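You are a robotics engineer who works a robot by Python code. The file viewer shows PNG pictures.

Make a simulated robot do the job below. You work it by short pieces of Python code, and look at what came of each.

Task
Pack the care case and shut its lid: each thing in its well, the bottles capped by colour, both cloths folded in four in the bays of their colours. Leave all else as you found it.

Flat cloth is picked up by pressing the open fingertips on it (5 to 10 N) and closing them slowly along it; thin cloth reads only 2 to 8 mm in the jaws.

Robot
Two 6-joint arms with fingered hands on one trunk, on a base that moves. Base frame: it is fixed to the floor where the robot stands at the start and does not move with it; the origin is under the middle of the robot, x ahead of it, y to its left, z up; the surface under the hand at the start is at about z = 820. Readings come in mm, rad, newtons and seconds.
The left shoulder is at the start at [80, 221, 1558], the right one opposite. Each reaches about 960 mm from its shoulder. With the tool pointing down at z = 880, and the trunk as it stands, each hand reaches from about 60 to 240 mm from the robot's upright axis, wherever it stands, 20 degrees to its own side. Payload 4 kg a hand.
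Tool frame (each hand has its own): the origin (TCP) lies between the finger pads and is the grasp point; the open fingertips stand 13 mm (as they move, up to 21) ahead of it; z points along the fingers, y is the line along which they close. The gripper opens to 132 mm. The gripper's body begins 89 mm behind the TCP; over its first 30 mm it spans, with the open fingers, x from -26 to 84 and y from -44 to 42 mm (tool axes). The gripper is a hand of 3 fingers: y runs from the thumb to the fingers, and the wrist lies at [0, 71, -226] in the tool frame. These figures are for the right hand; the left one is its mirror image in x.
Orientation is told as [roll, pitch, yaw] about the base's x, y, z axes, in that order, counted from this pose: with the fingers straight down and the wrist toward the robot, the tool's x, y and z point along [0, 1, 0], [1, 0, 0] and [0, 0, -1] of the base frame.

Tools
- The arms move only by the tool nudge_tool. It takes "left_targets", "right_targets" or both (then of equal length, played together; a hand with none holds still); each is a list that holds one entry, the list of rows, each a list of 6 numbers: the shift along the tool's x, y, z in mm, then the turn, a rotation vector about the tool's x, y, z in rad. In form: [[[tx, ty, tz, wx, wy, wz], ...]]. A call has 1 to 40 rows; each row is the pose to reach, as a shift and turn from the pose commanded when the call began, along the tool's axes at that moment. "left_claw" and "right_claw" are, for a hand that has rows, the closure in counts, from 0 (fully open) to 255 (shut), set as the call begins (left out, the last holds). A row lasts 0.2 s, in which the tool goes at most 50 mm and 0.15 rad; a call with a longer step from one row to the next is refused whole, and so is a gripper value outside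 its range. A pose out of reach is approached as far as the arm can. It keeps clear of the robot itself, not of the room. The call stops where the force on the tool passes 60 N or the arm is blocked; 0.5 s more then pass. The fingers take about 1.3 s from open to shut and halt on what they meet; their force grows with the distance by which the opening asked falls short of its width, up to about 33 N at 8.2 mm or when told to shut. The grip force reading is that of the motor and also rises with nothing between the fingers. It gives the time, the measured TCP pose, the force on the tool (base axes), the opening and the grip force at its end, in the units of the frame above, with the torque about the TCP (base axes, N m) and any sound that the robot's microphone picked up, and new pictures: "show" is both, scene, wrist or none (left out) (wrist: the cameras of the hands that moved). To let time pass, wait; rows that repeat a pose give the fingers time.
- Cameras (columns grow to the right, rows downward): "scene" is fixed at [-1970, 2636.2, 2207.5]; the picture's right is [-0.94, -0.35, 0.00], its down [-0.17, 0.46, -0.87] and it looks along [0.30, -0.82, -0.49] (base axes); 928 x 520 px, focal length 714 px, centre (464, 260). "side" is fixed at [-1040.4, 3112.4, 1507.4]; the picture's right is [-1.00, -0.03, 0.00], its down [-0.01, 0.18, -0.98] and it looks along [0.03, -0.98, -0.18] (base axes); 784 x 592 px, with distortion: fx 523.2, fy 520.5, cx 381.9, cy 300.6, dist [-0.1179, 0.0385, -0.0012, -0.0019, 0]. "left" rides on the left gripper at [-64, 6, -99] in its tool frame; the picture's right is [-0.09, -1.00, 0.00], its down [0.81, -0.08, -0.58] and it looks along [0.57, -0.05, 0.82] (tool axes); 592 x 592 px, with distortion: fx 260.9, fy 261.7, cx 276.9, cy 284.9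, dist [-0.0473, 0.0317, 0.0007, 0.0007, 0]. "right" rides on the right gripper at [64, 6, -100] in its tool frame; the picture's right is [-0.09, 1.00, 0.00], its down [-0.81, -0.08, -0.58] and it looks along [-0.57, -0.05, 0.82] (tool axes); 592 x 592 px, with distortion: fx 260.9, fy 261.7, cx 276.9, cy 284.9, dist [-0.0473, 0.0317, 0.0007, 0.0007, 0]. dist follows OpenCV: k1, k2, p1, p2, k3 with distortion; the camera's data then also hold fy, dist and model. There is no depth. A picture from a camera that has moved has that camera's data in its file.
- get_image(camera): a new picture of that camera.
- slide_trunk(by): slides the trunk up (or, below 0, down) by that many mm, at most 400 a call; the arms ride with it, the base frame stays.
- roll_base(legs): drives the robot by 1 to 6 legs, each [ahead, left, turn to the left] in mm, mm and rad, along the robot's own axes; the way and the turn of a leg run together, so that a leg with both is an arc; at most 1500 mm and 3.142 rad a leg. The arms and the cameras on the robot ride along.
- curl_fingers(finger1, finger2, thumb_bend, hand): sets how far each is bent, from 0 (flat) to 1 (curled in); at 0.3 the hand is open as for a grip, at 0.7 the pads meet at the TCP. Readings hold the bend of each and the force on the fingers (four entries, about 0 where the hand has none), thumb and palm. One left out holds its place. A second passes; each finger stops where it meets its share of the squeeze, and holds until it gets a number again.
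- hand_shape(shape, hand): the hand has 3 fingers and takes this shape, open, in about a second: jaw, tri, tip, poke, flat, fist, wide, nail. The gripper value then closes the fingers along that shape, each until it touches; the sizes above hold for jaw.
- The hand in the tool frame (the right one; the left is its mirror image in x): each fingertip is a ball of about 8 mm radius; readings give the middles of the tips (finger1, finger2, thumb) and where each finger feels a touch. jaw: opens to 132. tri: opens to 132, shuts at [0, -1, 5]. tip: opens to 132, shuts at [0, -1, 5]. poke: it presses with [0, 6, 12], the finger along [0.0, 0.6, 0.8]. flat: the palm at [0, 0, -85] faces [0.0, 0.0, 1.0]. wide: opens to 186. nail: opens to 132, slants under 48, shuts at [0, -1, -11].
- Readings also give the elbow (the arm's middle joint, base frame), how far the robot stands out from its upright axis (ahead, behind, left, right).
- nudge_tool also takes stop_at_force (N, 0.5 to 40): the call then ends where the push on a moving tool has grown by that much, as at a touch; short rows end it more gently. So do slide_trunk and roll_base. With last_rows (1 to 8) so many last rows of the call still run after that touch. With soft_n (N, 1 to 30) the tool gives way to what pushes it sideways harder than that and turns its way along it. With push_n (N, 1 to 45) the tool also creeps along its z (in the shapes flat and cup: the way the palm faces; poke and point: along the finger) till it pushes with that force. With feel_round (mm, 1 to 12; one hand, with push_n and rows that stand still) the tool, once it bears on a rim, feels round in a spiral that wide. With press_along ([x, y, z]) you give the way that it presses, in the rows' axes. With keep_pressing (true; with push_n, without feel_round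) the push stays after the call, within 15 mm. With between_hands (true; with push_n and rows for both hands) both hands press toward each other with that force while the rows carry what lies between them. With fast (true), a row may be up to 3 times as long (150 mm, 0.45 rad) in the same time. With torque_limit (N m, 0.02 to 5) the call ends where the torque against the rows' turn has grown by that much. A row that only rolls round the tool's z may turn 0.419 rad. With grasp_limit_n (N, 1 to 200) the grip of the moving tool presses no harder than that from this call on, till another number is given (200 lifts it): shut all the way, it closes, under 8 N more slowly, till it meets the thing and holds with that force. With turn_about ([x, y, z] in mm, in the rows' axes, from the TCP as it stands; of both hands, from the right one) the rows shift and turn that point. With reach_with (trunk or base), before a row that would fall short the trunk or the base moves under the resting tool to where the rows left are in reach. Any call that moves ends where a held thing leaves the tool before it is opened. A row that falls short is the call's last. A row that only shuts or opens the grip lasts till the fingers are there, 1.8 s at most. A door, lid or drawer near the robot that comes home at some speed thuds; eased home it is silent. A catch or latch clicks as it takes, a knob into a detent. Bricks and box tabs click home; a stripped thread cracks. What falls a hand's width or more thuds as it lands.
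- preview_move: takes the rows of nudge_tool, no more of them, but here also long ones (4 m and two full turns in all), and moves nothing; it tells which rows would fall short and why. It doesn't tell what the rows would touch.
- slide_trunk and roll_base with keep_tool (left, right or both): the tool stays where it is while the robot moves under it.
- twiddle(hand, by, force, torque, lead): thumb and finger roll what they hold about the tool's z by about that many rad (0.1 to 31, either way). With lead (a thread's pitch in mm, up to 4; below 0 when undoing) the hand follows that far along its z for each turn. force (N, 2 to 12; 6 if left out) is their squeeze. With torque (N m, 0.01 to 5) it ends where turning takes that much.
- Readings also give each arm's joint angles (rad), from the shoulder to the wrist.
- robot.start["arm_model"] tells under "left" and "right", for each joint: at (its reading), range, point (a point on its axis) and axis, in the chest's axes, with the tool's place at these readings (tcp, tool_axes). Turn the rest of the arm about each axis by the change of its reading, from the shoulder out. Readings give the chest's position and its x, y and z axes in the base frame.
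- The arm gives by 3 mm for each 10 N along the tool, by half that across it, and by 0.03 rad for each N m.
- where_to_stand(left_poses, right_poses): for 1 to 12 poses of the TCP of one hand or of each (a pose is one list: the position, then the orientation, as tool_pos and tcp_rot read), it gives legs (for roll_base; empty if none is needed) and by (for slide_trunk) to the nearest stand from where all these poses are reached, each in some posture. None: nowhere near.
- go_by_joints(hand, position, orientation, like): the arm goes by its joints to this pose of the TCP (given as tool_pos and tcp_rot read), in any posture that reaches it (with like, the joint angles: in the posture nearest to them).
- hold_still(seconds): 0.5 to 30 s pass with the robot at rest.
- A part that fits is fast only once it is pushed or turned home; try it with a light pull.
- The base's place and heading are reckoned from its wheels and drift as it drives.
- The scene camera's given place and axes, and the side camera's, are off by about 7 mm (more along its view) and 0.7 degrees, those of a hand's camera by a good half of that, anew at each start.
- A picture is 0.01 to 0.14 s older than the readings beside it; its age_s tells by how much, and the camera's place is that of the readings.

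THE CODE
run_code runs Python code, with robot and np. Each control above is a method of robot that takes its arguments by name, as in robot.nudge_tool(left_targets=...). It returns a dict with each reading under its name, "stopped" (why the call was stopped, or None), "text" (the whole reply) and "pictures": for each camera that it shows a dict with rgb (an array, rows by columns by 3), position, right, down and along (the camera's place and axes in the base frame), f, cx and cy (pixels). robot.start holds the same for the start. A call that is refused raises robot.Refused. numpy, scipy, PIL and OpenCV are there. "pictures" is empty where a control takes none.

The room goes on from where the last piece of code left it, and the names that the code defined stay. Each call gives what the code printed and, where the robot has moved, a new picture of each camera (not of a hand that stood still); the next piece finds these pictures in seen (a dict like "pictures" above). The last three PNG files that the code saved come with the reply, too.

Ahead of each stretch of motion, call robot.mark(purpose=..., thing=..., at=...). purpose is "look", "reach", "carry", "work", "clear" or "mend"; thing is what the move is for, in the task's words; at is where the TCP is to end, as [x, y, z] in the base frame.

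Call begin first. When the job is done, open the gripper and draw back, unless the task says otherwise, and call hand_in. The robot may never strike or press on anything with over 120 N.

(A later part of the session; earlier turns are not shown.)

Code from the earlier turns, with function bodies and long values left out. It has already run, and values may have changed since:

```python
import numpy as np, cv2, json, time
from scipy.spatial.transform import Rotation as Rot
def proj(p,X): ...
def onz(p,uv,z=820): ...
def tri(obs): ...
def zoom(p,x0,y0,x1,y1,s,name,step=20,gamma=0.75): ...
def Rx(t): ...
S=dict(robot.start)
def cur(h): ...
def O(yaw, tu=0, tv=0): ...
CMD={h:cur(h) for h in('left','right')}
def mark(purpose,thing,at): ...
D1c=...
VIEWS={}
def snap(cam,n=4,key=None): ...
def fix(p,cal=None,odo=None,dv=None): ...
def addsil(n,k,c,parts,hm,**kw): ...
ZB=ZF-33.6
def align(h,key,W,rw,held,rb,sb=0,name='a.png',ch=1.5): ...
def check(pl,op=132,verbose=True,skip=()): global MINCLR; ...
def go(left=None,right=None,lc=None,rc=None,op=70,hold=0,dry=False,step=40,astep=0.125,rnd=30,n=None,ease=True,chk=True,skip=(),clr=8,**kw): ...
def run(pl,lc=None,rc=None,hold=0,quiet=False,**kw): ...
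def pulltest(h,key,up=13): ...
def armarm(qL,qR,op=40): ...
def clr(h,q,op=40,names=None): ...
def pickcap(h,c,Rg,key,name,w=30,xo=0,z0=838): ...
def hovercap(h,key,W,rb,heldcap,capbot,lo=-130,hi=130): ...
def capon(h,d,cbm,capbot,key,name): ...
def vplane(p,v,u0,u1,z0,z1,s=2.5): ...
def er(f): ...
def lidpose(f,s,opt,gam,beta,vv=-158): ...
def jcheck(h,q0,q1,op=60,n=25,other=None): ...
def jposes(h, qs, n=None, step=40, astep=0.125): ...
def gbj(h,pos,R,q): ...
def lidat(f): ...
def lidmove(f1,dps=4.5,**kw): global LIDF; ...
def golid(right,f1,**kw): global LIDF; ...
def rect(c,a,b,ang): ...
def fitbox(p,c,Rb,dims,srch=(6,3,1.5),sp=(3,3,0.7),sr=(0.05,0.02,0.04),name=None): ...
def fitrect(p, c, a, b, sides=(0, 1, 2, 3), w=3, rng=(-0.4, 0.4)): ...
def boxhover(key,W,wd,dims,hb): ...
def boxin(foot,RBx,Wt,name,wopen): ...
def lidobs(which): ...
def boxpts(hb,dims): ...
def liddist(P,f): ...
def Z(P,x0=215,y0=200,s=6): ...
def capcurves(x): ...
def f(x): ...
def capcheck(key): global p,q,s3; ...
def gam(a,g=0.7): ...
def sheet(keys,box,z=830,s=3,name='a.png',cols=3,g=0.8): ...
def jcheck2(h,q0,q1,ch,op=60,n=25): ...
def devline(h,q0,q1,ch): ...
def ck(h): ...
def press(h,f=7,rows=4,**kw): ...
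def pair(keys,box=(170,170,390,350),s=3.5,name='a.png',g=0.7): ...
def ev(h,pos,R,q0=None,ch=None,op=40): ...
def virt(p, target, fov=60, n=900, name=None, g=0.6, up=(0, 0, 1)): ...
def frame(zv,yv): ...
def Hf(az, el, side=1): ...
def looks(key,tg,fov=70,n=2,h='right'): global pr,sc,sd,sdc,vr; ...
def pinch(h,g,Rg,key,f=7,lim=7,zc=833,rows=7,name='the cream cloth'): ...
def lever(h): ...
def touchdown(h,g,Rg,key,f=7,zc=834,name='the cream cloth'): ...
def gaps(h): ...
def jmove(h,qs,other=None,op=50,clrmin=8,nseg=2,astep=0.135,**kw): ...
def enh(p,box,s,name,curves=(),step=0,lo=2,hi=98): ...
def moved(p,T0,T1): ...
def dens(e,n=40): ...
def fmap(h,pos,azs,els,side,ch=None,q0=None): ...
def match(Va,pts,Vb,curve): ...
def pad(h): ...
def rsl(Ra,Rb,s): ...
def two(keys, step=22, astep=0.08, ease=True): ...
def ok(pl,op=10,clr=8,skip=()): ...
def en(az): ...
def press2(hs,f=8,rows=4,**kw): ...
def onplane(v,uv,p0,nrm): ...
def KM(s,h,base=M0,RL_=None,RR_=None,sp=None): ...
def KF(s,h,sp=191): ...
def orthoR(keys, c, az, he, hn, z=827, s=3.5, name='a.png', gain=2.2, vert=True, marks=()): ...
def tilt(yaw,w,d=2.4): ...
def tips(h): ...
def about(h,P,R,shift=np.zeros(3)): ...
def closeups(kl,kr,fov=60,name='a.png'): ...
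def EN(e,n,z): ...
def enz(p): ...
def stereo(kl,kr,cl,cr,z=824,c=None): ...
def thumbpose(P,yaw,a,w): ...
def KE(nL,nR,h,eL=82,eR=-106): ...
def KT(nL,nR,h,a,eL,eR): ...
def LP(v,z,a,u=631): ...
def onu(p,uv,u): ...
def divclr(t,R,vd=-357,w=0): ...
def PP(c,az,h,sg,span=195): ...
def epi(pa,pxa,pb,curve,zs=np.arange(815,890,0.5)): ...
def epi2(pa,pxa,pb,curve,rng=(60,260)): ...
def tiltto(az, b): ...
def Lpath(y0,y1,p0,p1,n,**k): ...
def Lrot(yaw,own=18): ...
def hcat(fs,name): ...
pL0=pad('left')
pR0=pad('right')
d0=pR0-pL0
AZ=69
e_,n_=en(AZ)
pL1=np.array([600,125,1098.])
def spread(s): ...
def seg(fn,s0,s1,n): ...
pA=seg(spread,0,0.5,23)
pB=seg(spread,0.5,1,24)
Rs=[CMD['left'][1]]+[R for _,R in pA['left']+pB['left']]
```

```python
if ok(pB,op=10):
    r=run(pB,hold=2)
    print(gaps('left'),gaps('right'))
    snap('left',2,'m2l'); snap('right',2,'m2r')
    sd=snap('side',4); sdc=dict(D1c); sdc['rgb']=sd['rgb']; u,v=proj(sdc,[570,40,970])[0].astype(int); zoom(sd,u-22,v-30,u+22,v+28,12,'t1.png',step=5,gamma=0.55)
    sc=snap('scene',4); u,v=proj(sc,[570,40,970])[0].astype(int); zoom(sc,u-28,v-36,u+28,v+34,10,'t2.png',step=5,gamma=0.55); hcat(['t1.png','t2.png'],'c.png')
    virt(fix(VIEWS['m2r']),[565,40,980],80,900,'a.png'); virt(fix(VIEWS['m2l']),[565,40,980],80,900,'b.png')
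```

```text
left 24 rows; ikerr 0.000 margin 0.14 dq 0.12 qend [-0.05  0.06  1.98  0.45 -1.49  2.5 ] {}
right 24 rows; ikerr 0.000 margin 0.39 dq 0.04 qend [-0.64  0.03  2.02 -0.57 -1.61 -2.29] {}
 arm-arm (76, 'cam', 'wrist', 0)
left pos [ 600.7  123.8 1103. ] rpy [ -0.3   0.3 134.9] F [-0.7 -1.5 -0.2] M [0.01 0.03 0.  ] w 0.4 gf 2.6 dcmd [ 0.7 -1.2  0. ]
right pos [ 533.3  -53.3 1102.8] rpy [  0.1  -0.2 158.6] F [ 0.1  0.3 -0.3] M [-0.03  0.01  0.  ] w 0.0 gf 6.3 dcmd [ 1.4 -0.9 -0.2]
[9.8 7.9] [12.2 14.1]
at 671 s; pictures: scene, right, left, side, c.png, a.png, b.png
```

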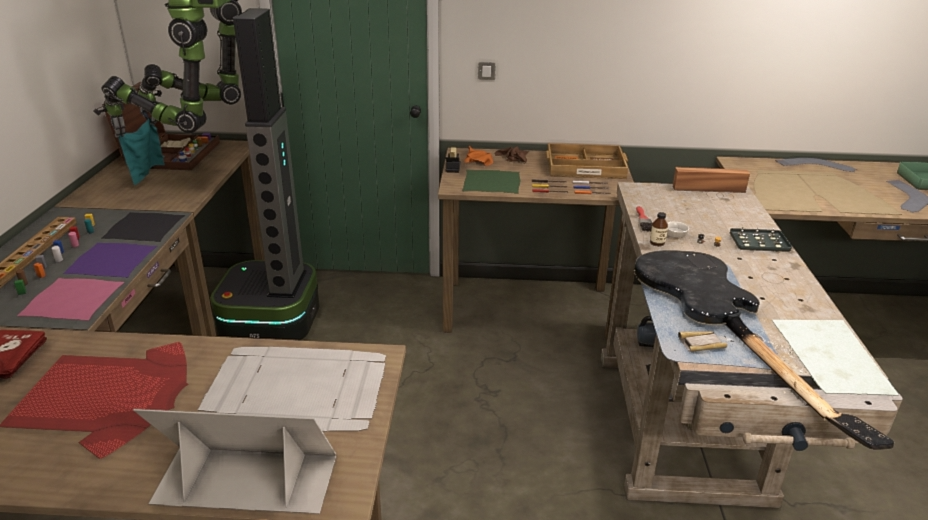

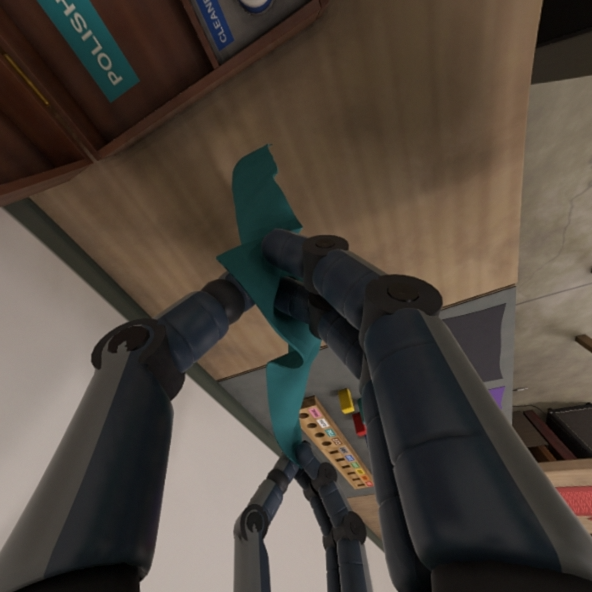

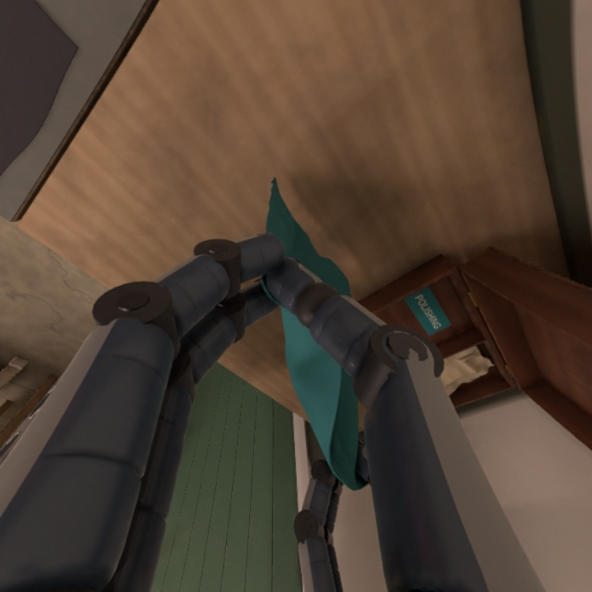

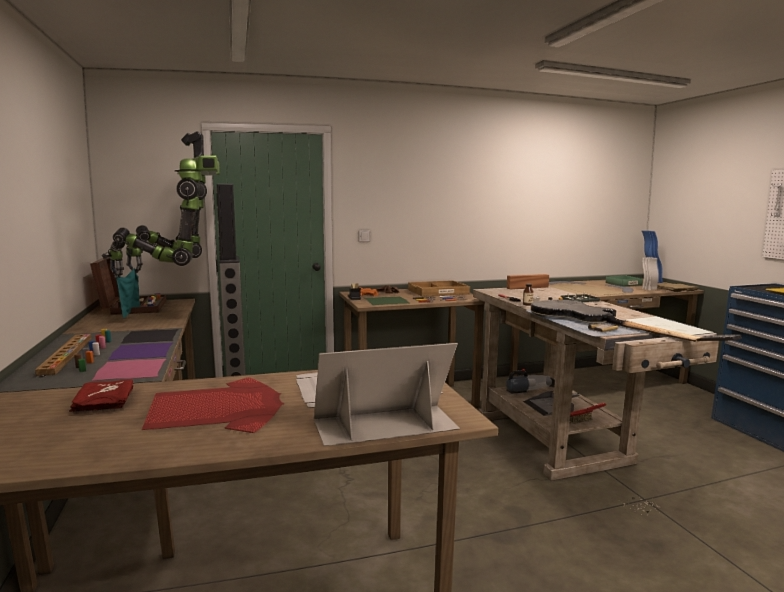

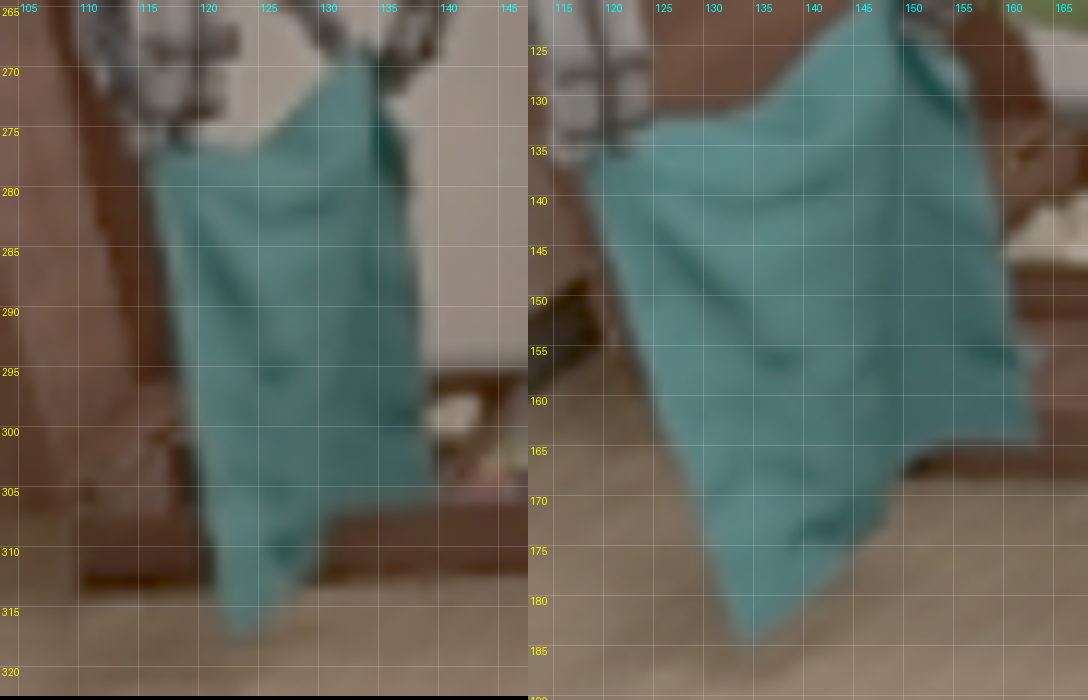

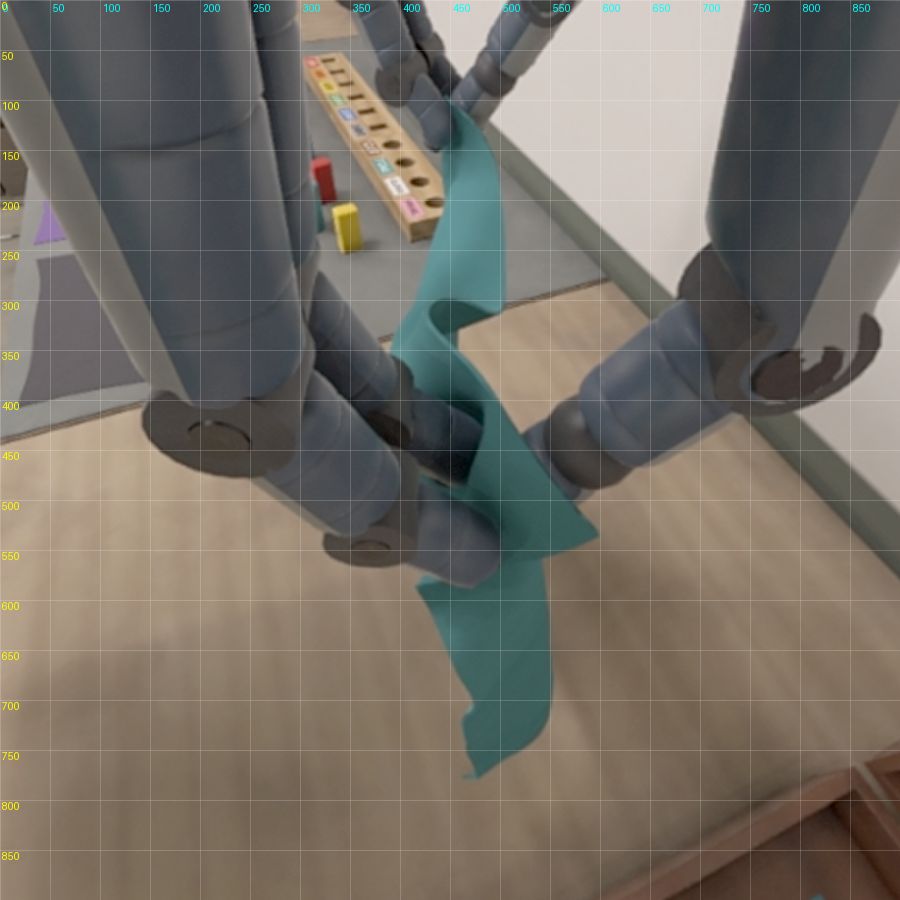

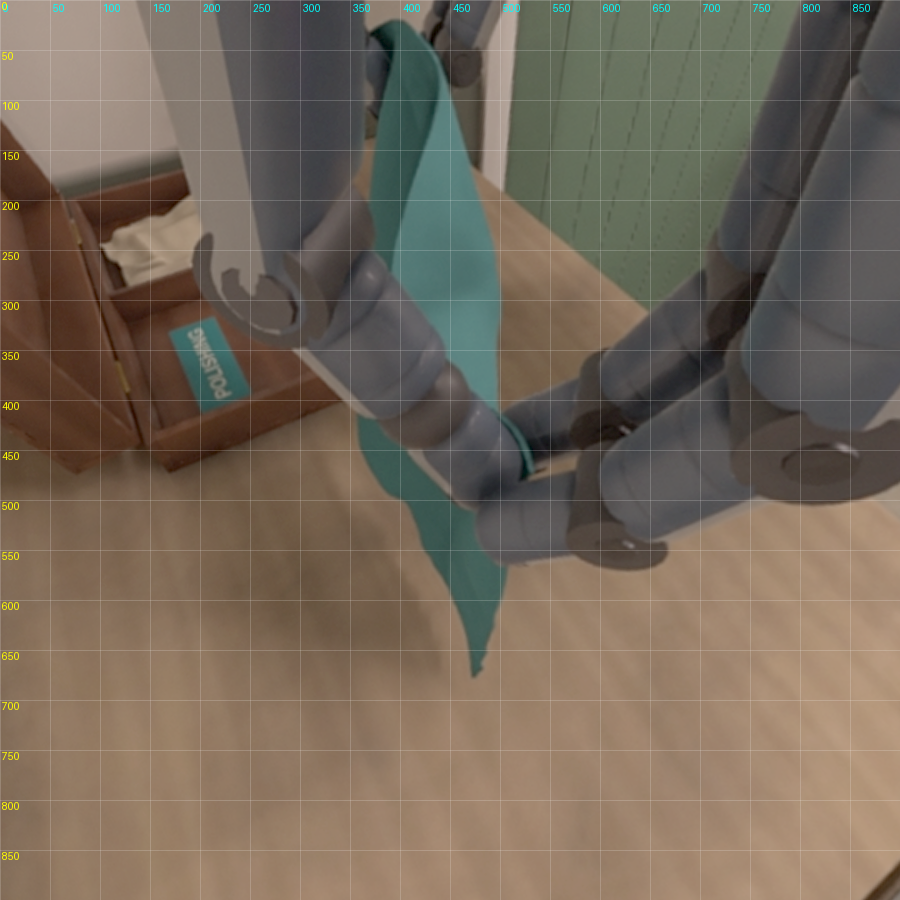

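```python
Cs=np.array([625,30,0.])
def pads(n,h,span,dzr=0,de=0):
    c=Cs+n*n_+de*e_; return c+span/2*e_+[0,0,ZB+h],c-span/2*e_+[0,0,ZB+h+dzr]
a,b=pads(0,268,208,-8)
RL=O(142); RR=Hf(AZ,96,1)
pl=two([(a,RL,b,RR)],step=10)
mark('work','teal polishing cloth',pl['left'][-1][0])
if ok(pl,op=10):
    r=run(pl,hold=2); print(gaps('left'),gaps('right'))
    def hangpics(key,tg):
        global sd,sdc,sc
        snap('left',2,key+'l'); snap('right',2,key+'r')
        sd=snap('side',4); sdc=dict(D1c); sdc['rgb']=sd['rgb']; u,v=proj(sdc,tg)[0].astype(int); zoom(sd,u-22,v-30,u+22,v+28,12,'t1.png',step=5,gamma=0.55)
        sc=snap('scene',4); u,v=proj(sc,tg)[0].astype(int); zoom(sc,u-28,v-36,u+28,v+34,10,'t2.png',step=5,gamma=0.55); hcat(['t1.png','t2.png'],'c.png')
        return virt(fix(VIEWS[key+'r']),tg,80,900,'a.png'),virt(fix(VIEWS[key+'l']),tg,80,900,'b.png')
    vr_,vl_=hangpics('m3',[625,30,965])
```

```text
left 9 rows; ikerr 0.000 margin 0.43 dq 0.03 qend [-0.06  0.19  1.77  0.38 -1.38  2.58] {}
right 9 rows; ikerr 0.000 margin 0.40 dq 0.03 qend [-0.56  0.16  1.79 -0.6  -1.56 -2.37] {}
left pos [ 664.5  123.5 1091.4] rpy [  0.1   0.  141.9] F [-0.8 -0.4  0.5] M [ 0.01 -0.03 -0.02] w 0.4 gf 3.2 dcmd [ 2.2 -3.5  0.3]
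right pos [ 589.8  -68.7 1083.8] rpy [  5.7   0.2 159.1] F [-0.7 -0.2 -0.3] M [ 0.02  0.02 -0.01] w 0.0 gf 6.9 dcmd [ 1.9 -2.1  0.7]
[9.8 7.9] [12.2 14.1]
at 675 s; pictures: scene, right, left, side, c.png, a.png, b.png
```

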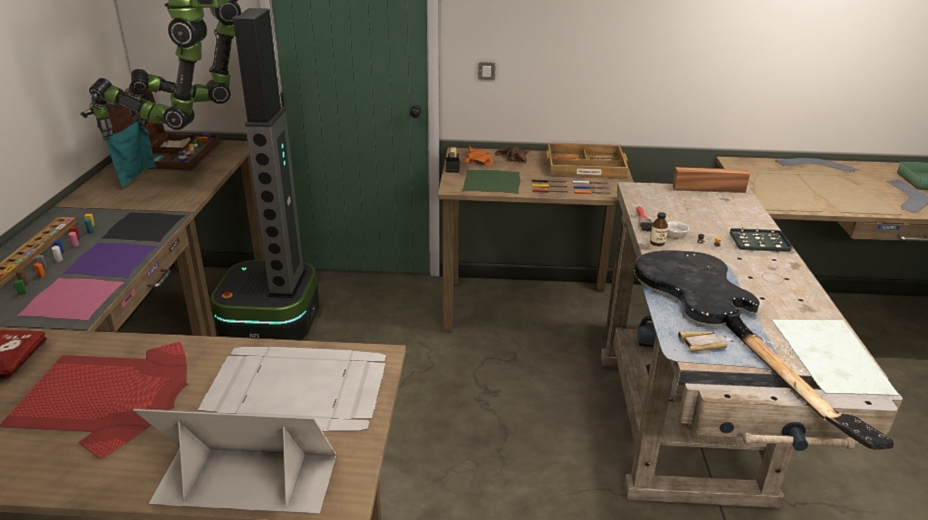

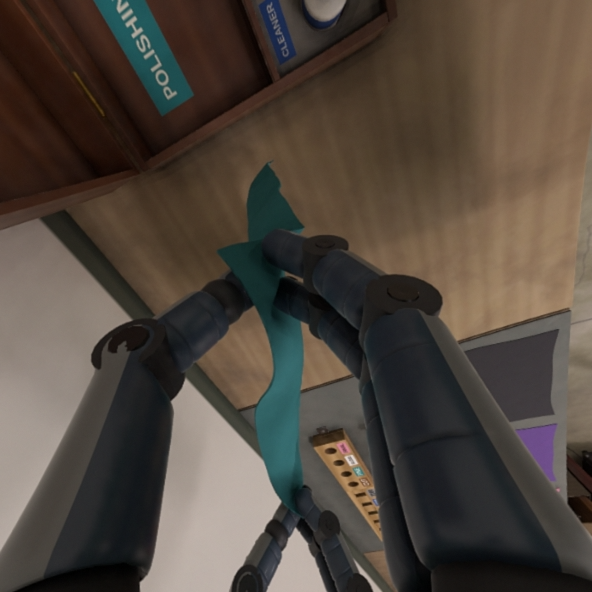

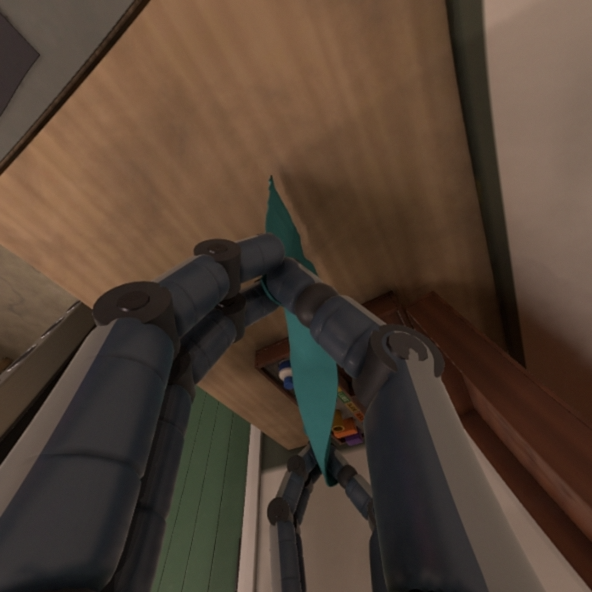

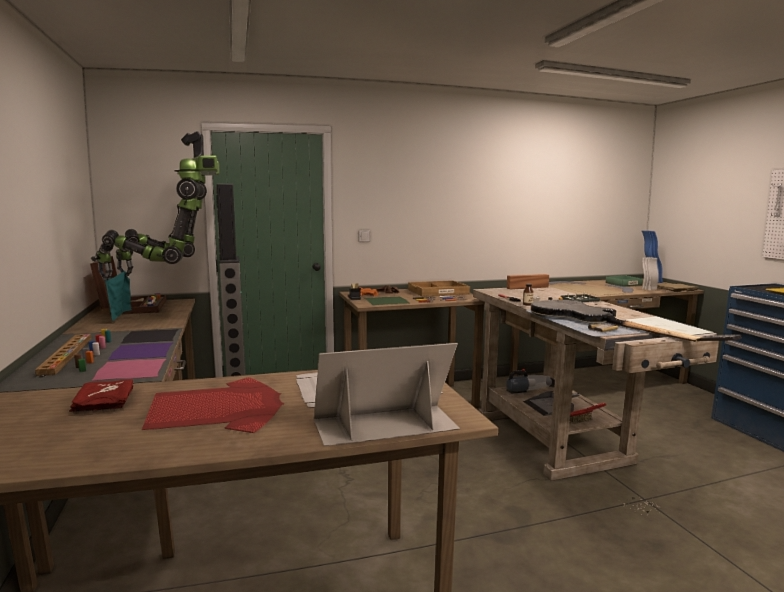

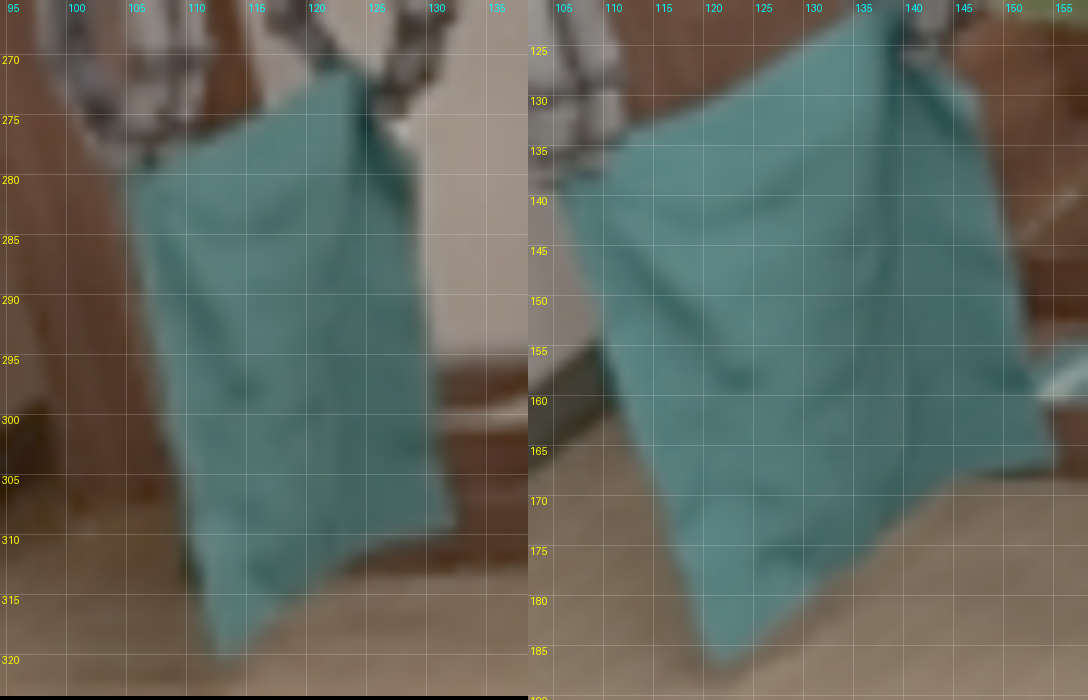

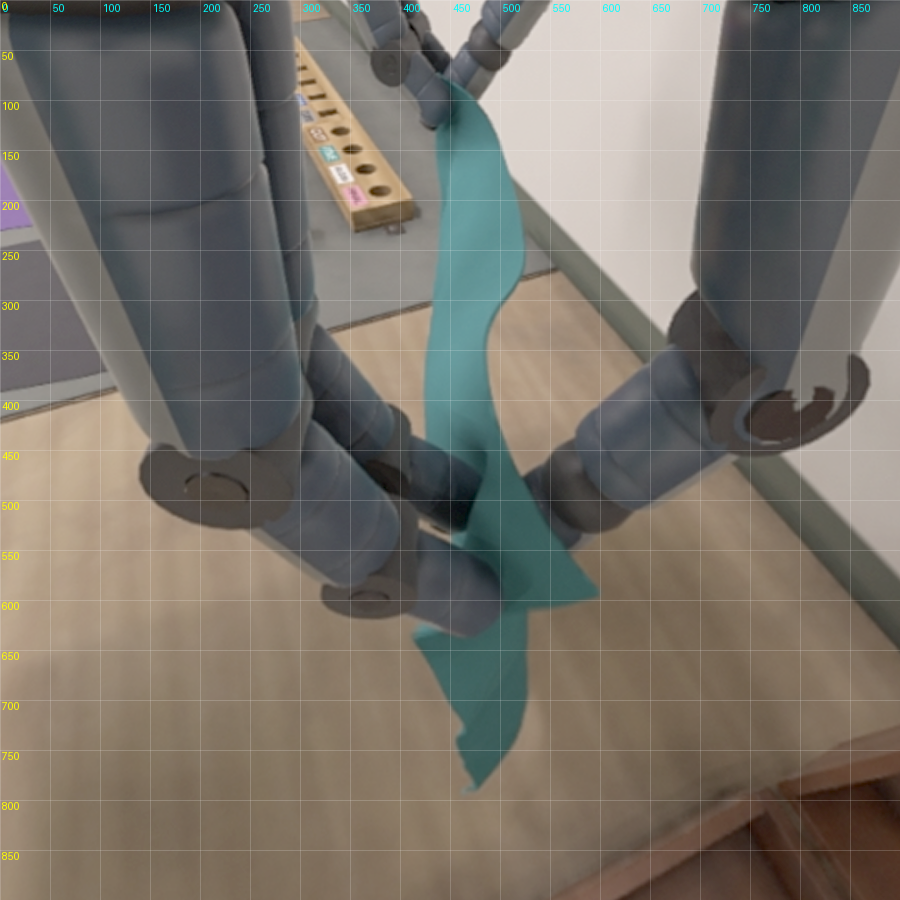

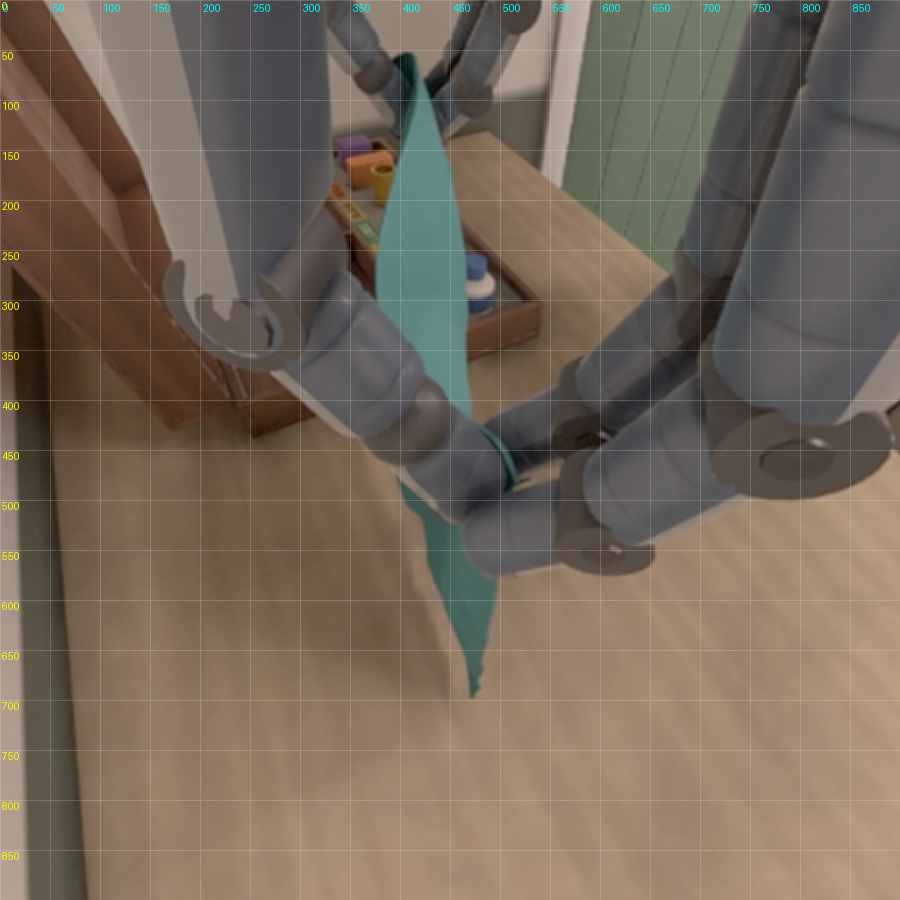

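```python
def rel(p): q=np.array(p,float)-Cs; return np.array([q@e_,q@n_,p[2]-ZB]).round(1)
B_,r1=tri([(vl_,(473,697)),(sdc,(113,320.8))]); D_,r2=tri([(vr_,(463,793)),(sdc,(132.5,309.3))])
print('B',B_,rel(B_),r1); print('D',D_,rel(D_),r2); print(np.linalg.norm(B_-D_))
print(rel(pad('left')),rel(pad('right')),np.linalg.norm(B_-pad('left')),np.linalg.norm(D_-pad('right')))
print('hump',tri([(vl_,(405,52)),(sdc,(123,270.5))]))
t,R=cur('right'); print('C tip',[rel(onz(vr_,(598,595),z)) for z in(1080,1090,1100,1110)])
print('kinkR',rel(tri([(vr_,(413,636)),(sdc,(129,278.5))])[0]))
```

```text
B [648.74 111.61 834.49] [84.7 -7.1 16.3] [[3.7, -3.8], [-0.5, 0.1]]
D [575.28 -98.85 856.98] [-138.1   -0.2   38.8] [[-4.3, 3.4], [-0.5, 0.0]]
224.0481524781966
[104.  -0. 268.] [-104.    0.  260.] 252.49273572072752 223.78108413821136
hump (array([ 599.74,  -58.42, 1105.27]), [[0.0, -0.2], [-0.0, 0.0]])
C tip [array([-118.8,   24.4,  261.9]), array([-122.5,   21.4,  271.9]), array([-126.2,   18.4,  281.9]), array([-129.9,   15.4,  291.9])]
kinkR [-116.8  -12.1  234.9]
at 675 s; pictures: none, as the robot has not moved
```

```python
def pads2(n,h,dh,dn,span=209):
    se=np.sqrt(span**2-dh**2-dn**2); c=Cs+n*n_
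    return c+se/2*e_+[0,0,ZB+h],c-se/2*e_+dn*n_+[0,0,ZB+h+dh]
K=[]
for n,h,dh,dn,yl,el in [(-8,260,-24,0,145,96),(-35,240,-24,3,148,96),(-80,208,-20,8,152,95),(-170,128,-11,17,156,93),(-255,48,-2,24,158,90)]:
    a,b=pads2(n,h,dh,dn); K.append((a,O(yl),b,Hf(AZ,el,1)))
pl=two(K,step=18)
mark('work','teal polishing cloth',pl['left'][-1][0])
if ok(pl,op=10):
    r=run(pl,hold=1); print(gaps('left'),gaps('right'))
    snap('left',3,'m4l'); snap('right',3,'m4r')
    orthoR(['m4l','m4r'],Cs-120*n_,AZ,190,190,z=822,s=2.3,name='a.png',gain=1.5,vert=False)
    sc=snap('scene',4); u,v=proj(sc,Cs-120*n_+[0,0,830])[0].astype(int); zoom(sc,u-45,v-28,u+45,v+24,11,'b.png',step=5,gamma=0.55)
```

```text
left 22 rows; ikerr 0.000 margin 0.35 dq 0.06 qend [ 0.26 -0.43  1.74  0.57 -0.8   2.2 ] {'bench': (39, 'fing', 21)}
right 22 rows; ikerr 0.000 margin 0.46 dq 0.05 qend [-1.13 -0.12  1.48 -0.71 -1.36 -1.49] {'bench': (37, 'fing', 21)}
 arm-arm (78, 'fore', 'wrist', 21)
left pos [424.1 216.8 872.2] rpy [ -0.1   0.  158. ] F [ 0.5 -0.1  0.2] M [ 0.   -0.03  0.01] w 0.4 gf 2.6 dcmd [-0.  -1.5  1.1]
right pos [373.3  13.9 869. ] rpy [  0.1  -0.1 159. ] F [-0.7  0.   0.2] M [-0.04  0.   -0.01] w 0.0 gf 6.8 dcmd [ 1.1 -2.  -0.1]
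[9.8 7.9] [12.2 14.1]
cams (e,n,h): [array([ 164., -137.,  137.]), array([-165., -117.,  138.])]
at 682 s; pictures: scene, right, left, side, a.png, b.png
```

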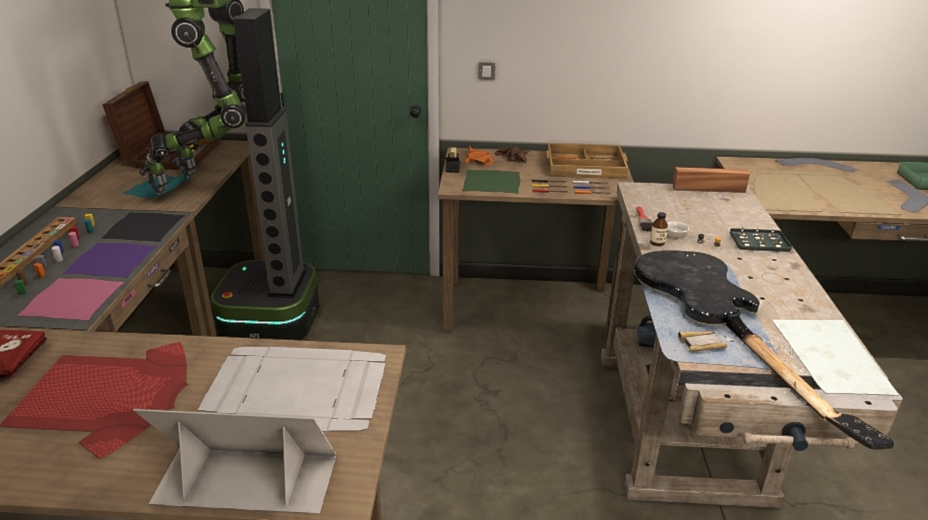

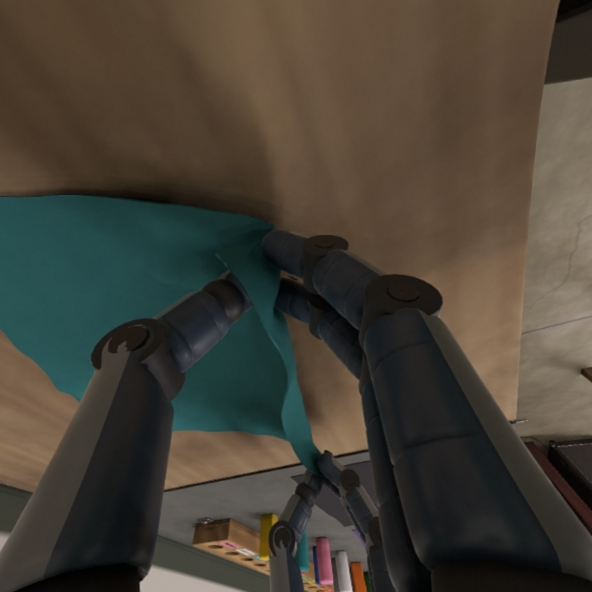

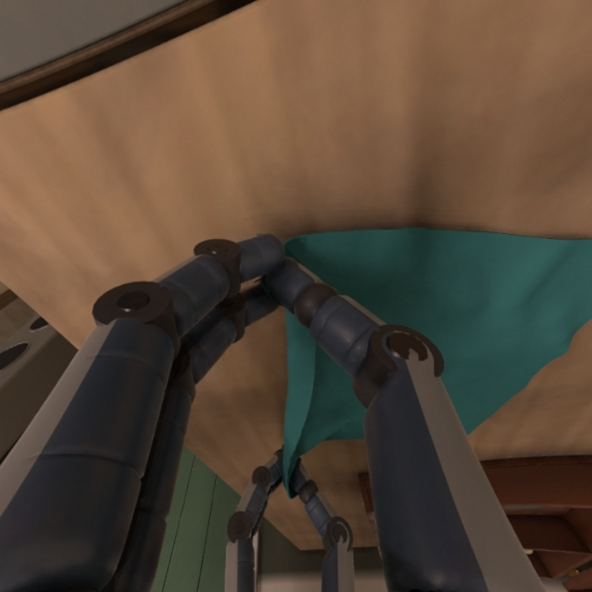

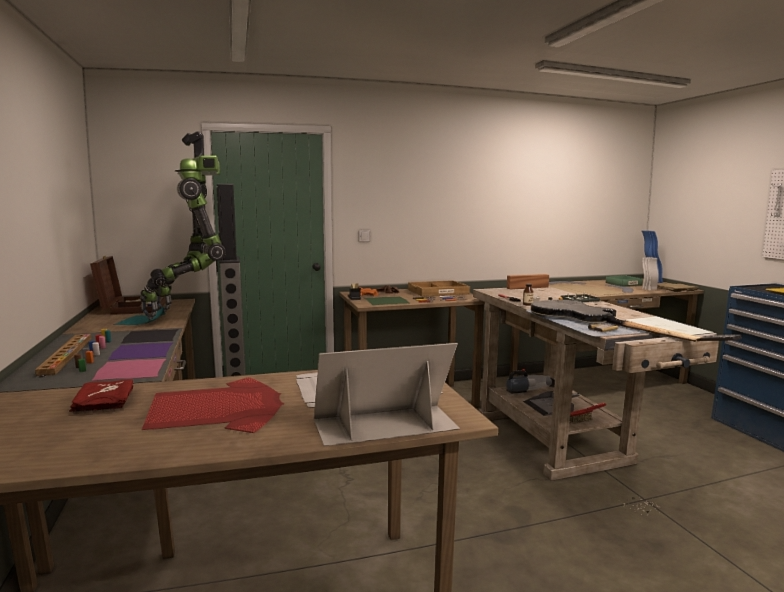

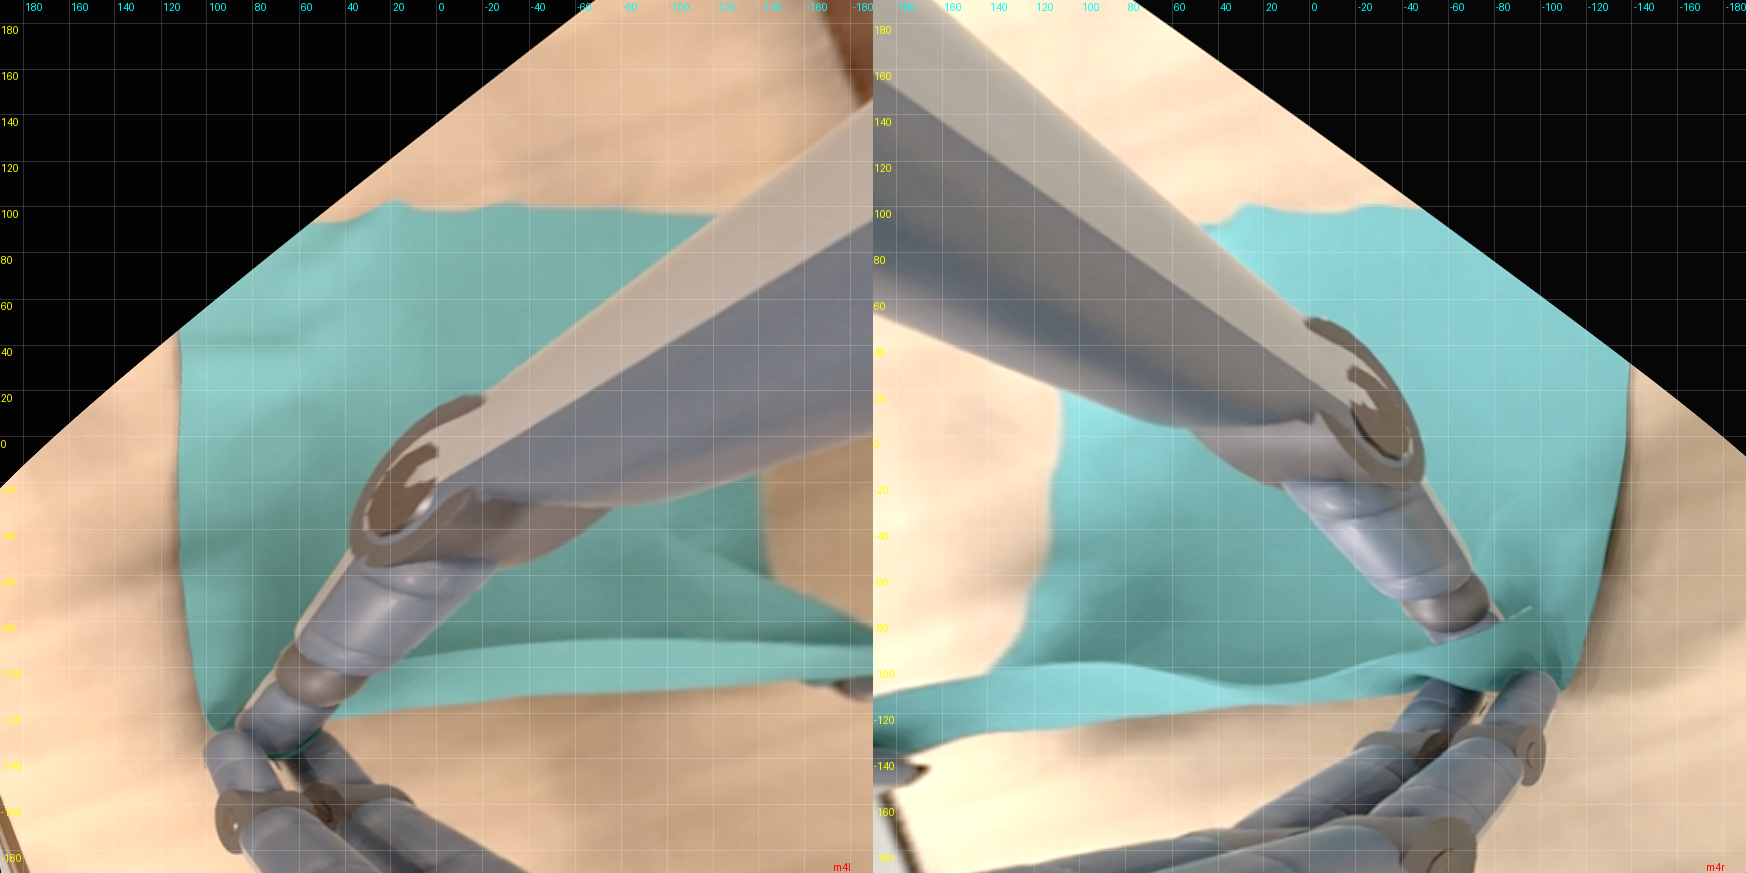

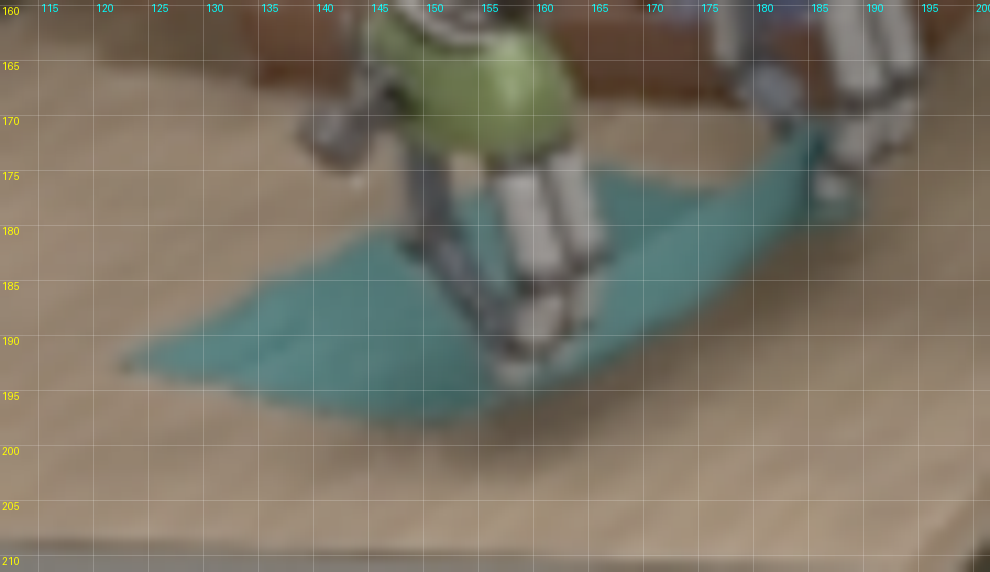

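```python
Cf=Cs-120*n_
def F(e,n,h): return Cf+e*e_+n*n_+[0,0,ZB+h]
def relf(p): q=np.array(p,float)-Cf; return np.array([q@e_,q@n_,p[2]-ZB]).round(1)
print(relf(pad('left')),relf(pad('right')))
K=[]
for f,(nl,hl),(nr,hr),a in [(0.15,(-112,76),(-92,68),0),(0.35,(-72,98),(-60,82),5),(0.5,(-25,104),(-22,86),12),(0.7,(25,90),(16,76),20),(0.88,(68,58),(50,52),27),(1,(93,27),(69,27),30)]:
    K.append((F(104,nl,hl),O(158-10*f)@Rx(np.radians(-a)),F(-104-4*f,nr,hr),O(159)@Rx(np.radians(-a))))
pl=two(K,step=16)
print([round(np.linalg.norm((a[0]+5*a[1][:,2])-(b[0]+5*b[1][:,2])),0) for a,b in zip(pl['left'],pl['right'])])
print(ok(pl,op=10))
```

```text
[ 103.8 -135.    48. ] [-103.8 -111.    46. ]
[np.float64(209.0), np.float64(209.0), np.float64(210.0), np.float64(210.0), np.float64(210.0), np.float64(210.0), np.float64(210.0), np.float64(211.0), np.float64(211.0), np.float64(211.0), np.float64(211.0), np.float64(211.0), np.float64(211.0), np.float64(212.0), np.float64(212.0), np.float64(212.0), np.float64(213.0), np.float64(213.0), np.float64(213.0), np.float64(213.0)]
left 20 rows; ikerr 0.012 margin 0.15 dq 0.24 qend [-0.17  0.72  0.18  0.1  -0.75  2.69] {'bench': (12, 'fing', 19)}
right 20 rows; ikerr 0.000 margin 0.63 dq 0.09 qend [-0.39  0.3   0.92 -0.13 -1.1  -2.33] {'bench': (11, 'fing', 19)}
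 arm-arm (79, 'fore', 'wrist', 0)
NOT RUN: ik
False
at 682 s; pictures: none, as the robot has not moved
```

```python
K=[]
for f,(nl,hl),(nr,hr),a in [(0.15,(-112,76),(-92,68),0),(0.35,(-72,98),(-60,82),5),(0.5,(-25,104),(-22,86),12),(0.7,(25,90),(16,76),20),(0.88,(68,58),(50,52),27),(1,(93,27),(69,27),32)]:
    K.append((F(104,nl,hl),O(158-10*f)@Rx(np.radians(-a*0.5)),F(-104-4*f,nr,hr),O(159)@Rx(np.radians(-a))))
pl=two(K,step=16)
mark('work','teal polishing cloth',pl['left'][-1][0])
if ok(pl,op=10):
    r=run(pl,hold=1); print(gaps('left'),gaps('right'))
    snap('left',3,'m5l'); snap('right',3,'m5r')
    orthoR(['m5l','m5r'],Cf+40*n_,AZ,170,120,z=824,s=2.8,name='a.png',gain=1.8,vert=True)
    sc=snap('scene',4); u,v=proj(sc,Cf+40*n_+[0,0,830])[0].astype(int); zoom(sc,u-40,v-24,u+40,v+20,12,'b.png',step=5,gamma=0.55)
```

```text
left 20 rows; ikerr 0.000 margin 0.39 dq 0.11 qend [-0.12  0.34  0.89  0.23 -0.86  2.59] {'bench': (14, 'fing', 19)}
right 20 rows; ikerr 0.000 margin 0.63 dq 0.10 qend [-0.38  0.33  0.88 -0.1  -1.11 -2.35] {'bench': (11, 'fing', 19)}
 arm-arm (79, 'fore', 'wrist', 0)
left pos [639.  133.7 851. ] rpy [ -0.1 -15.8 148.1] F [ 0.3  0.3 -0.1] M [-0.01 -0.05  0.01] w 0.4 gf 3.0 dcmd [ 0.7 -2.3  1.1]
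right pos [541.4 -54.8 850.8] rpy [ -0.2 -31.8 159.1] F [ 0.3 -0.1  0.3] M [-0.    0.02 -0.02] w 0.0 gf 6.9 dcmd [ 0.2 -1.3  1.4]
[9.8 7.9] [12.2 14.1]
cams (e,n,h): [array([159.,  88., 112.]), array([-169.,   75.,  107.])]
at 688 s; pictures: scene, right, left, side, a.png, b.png
```

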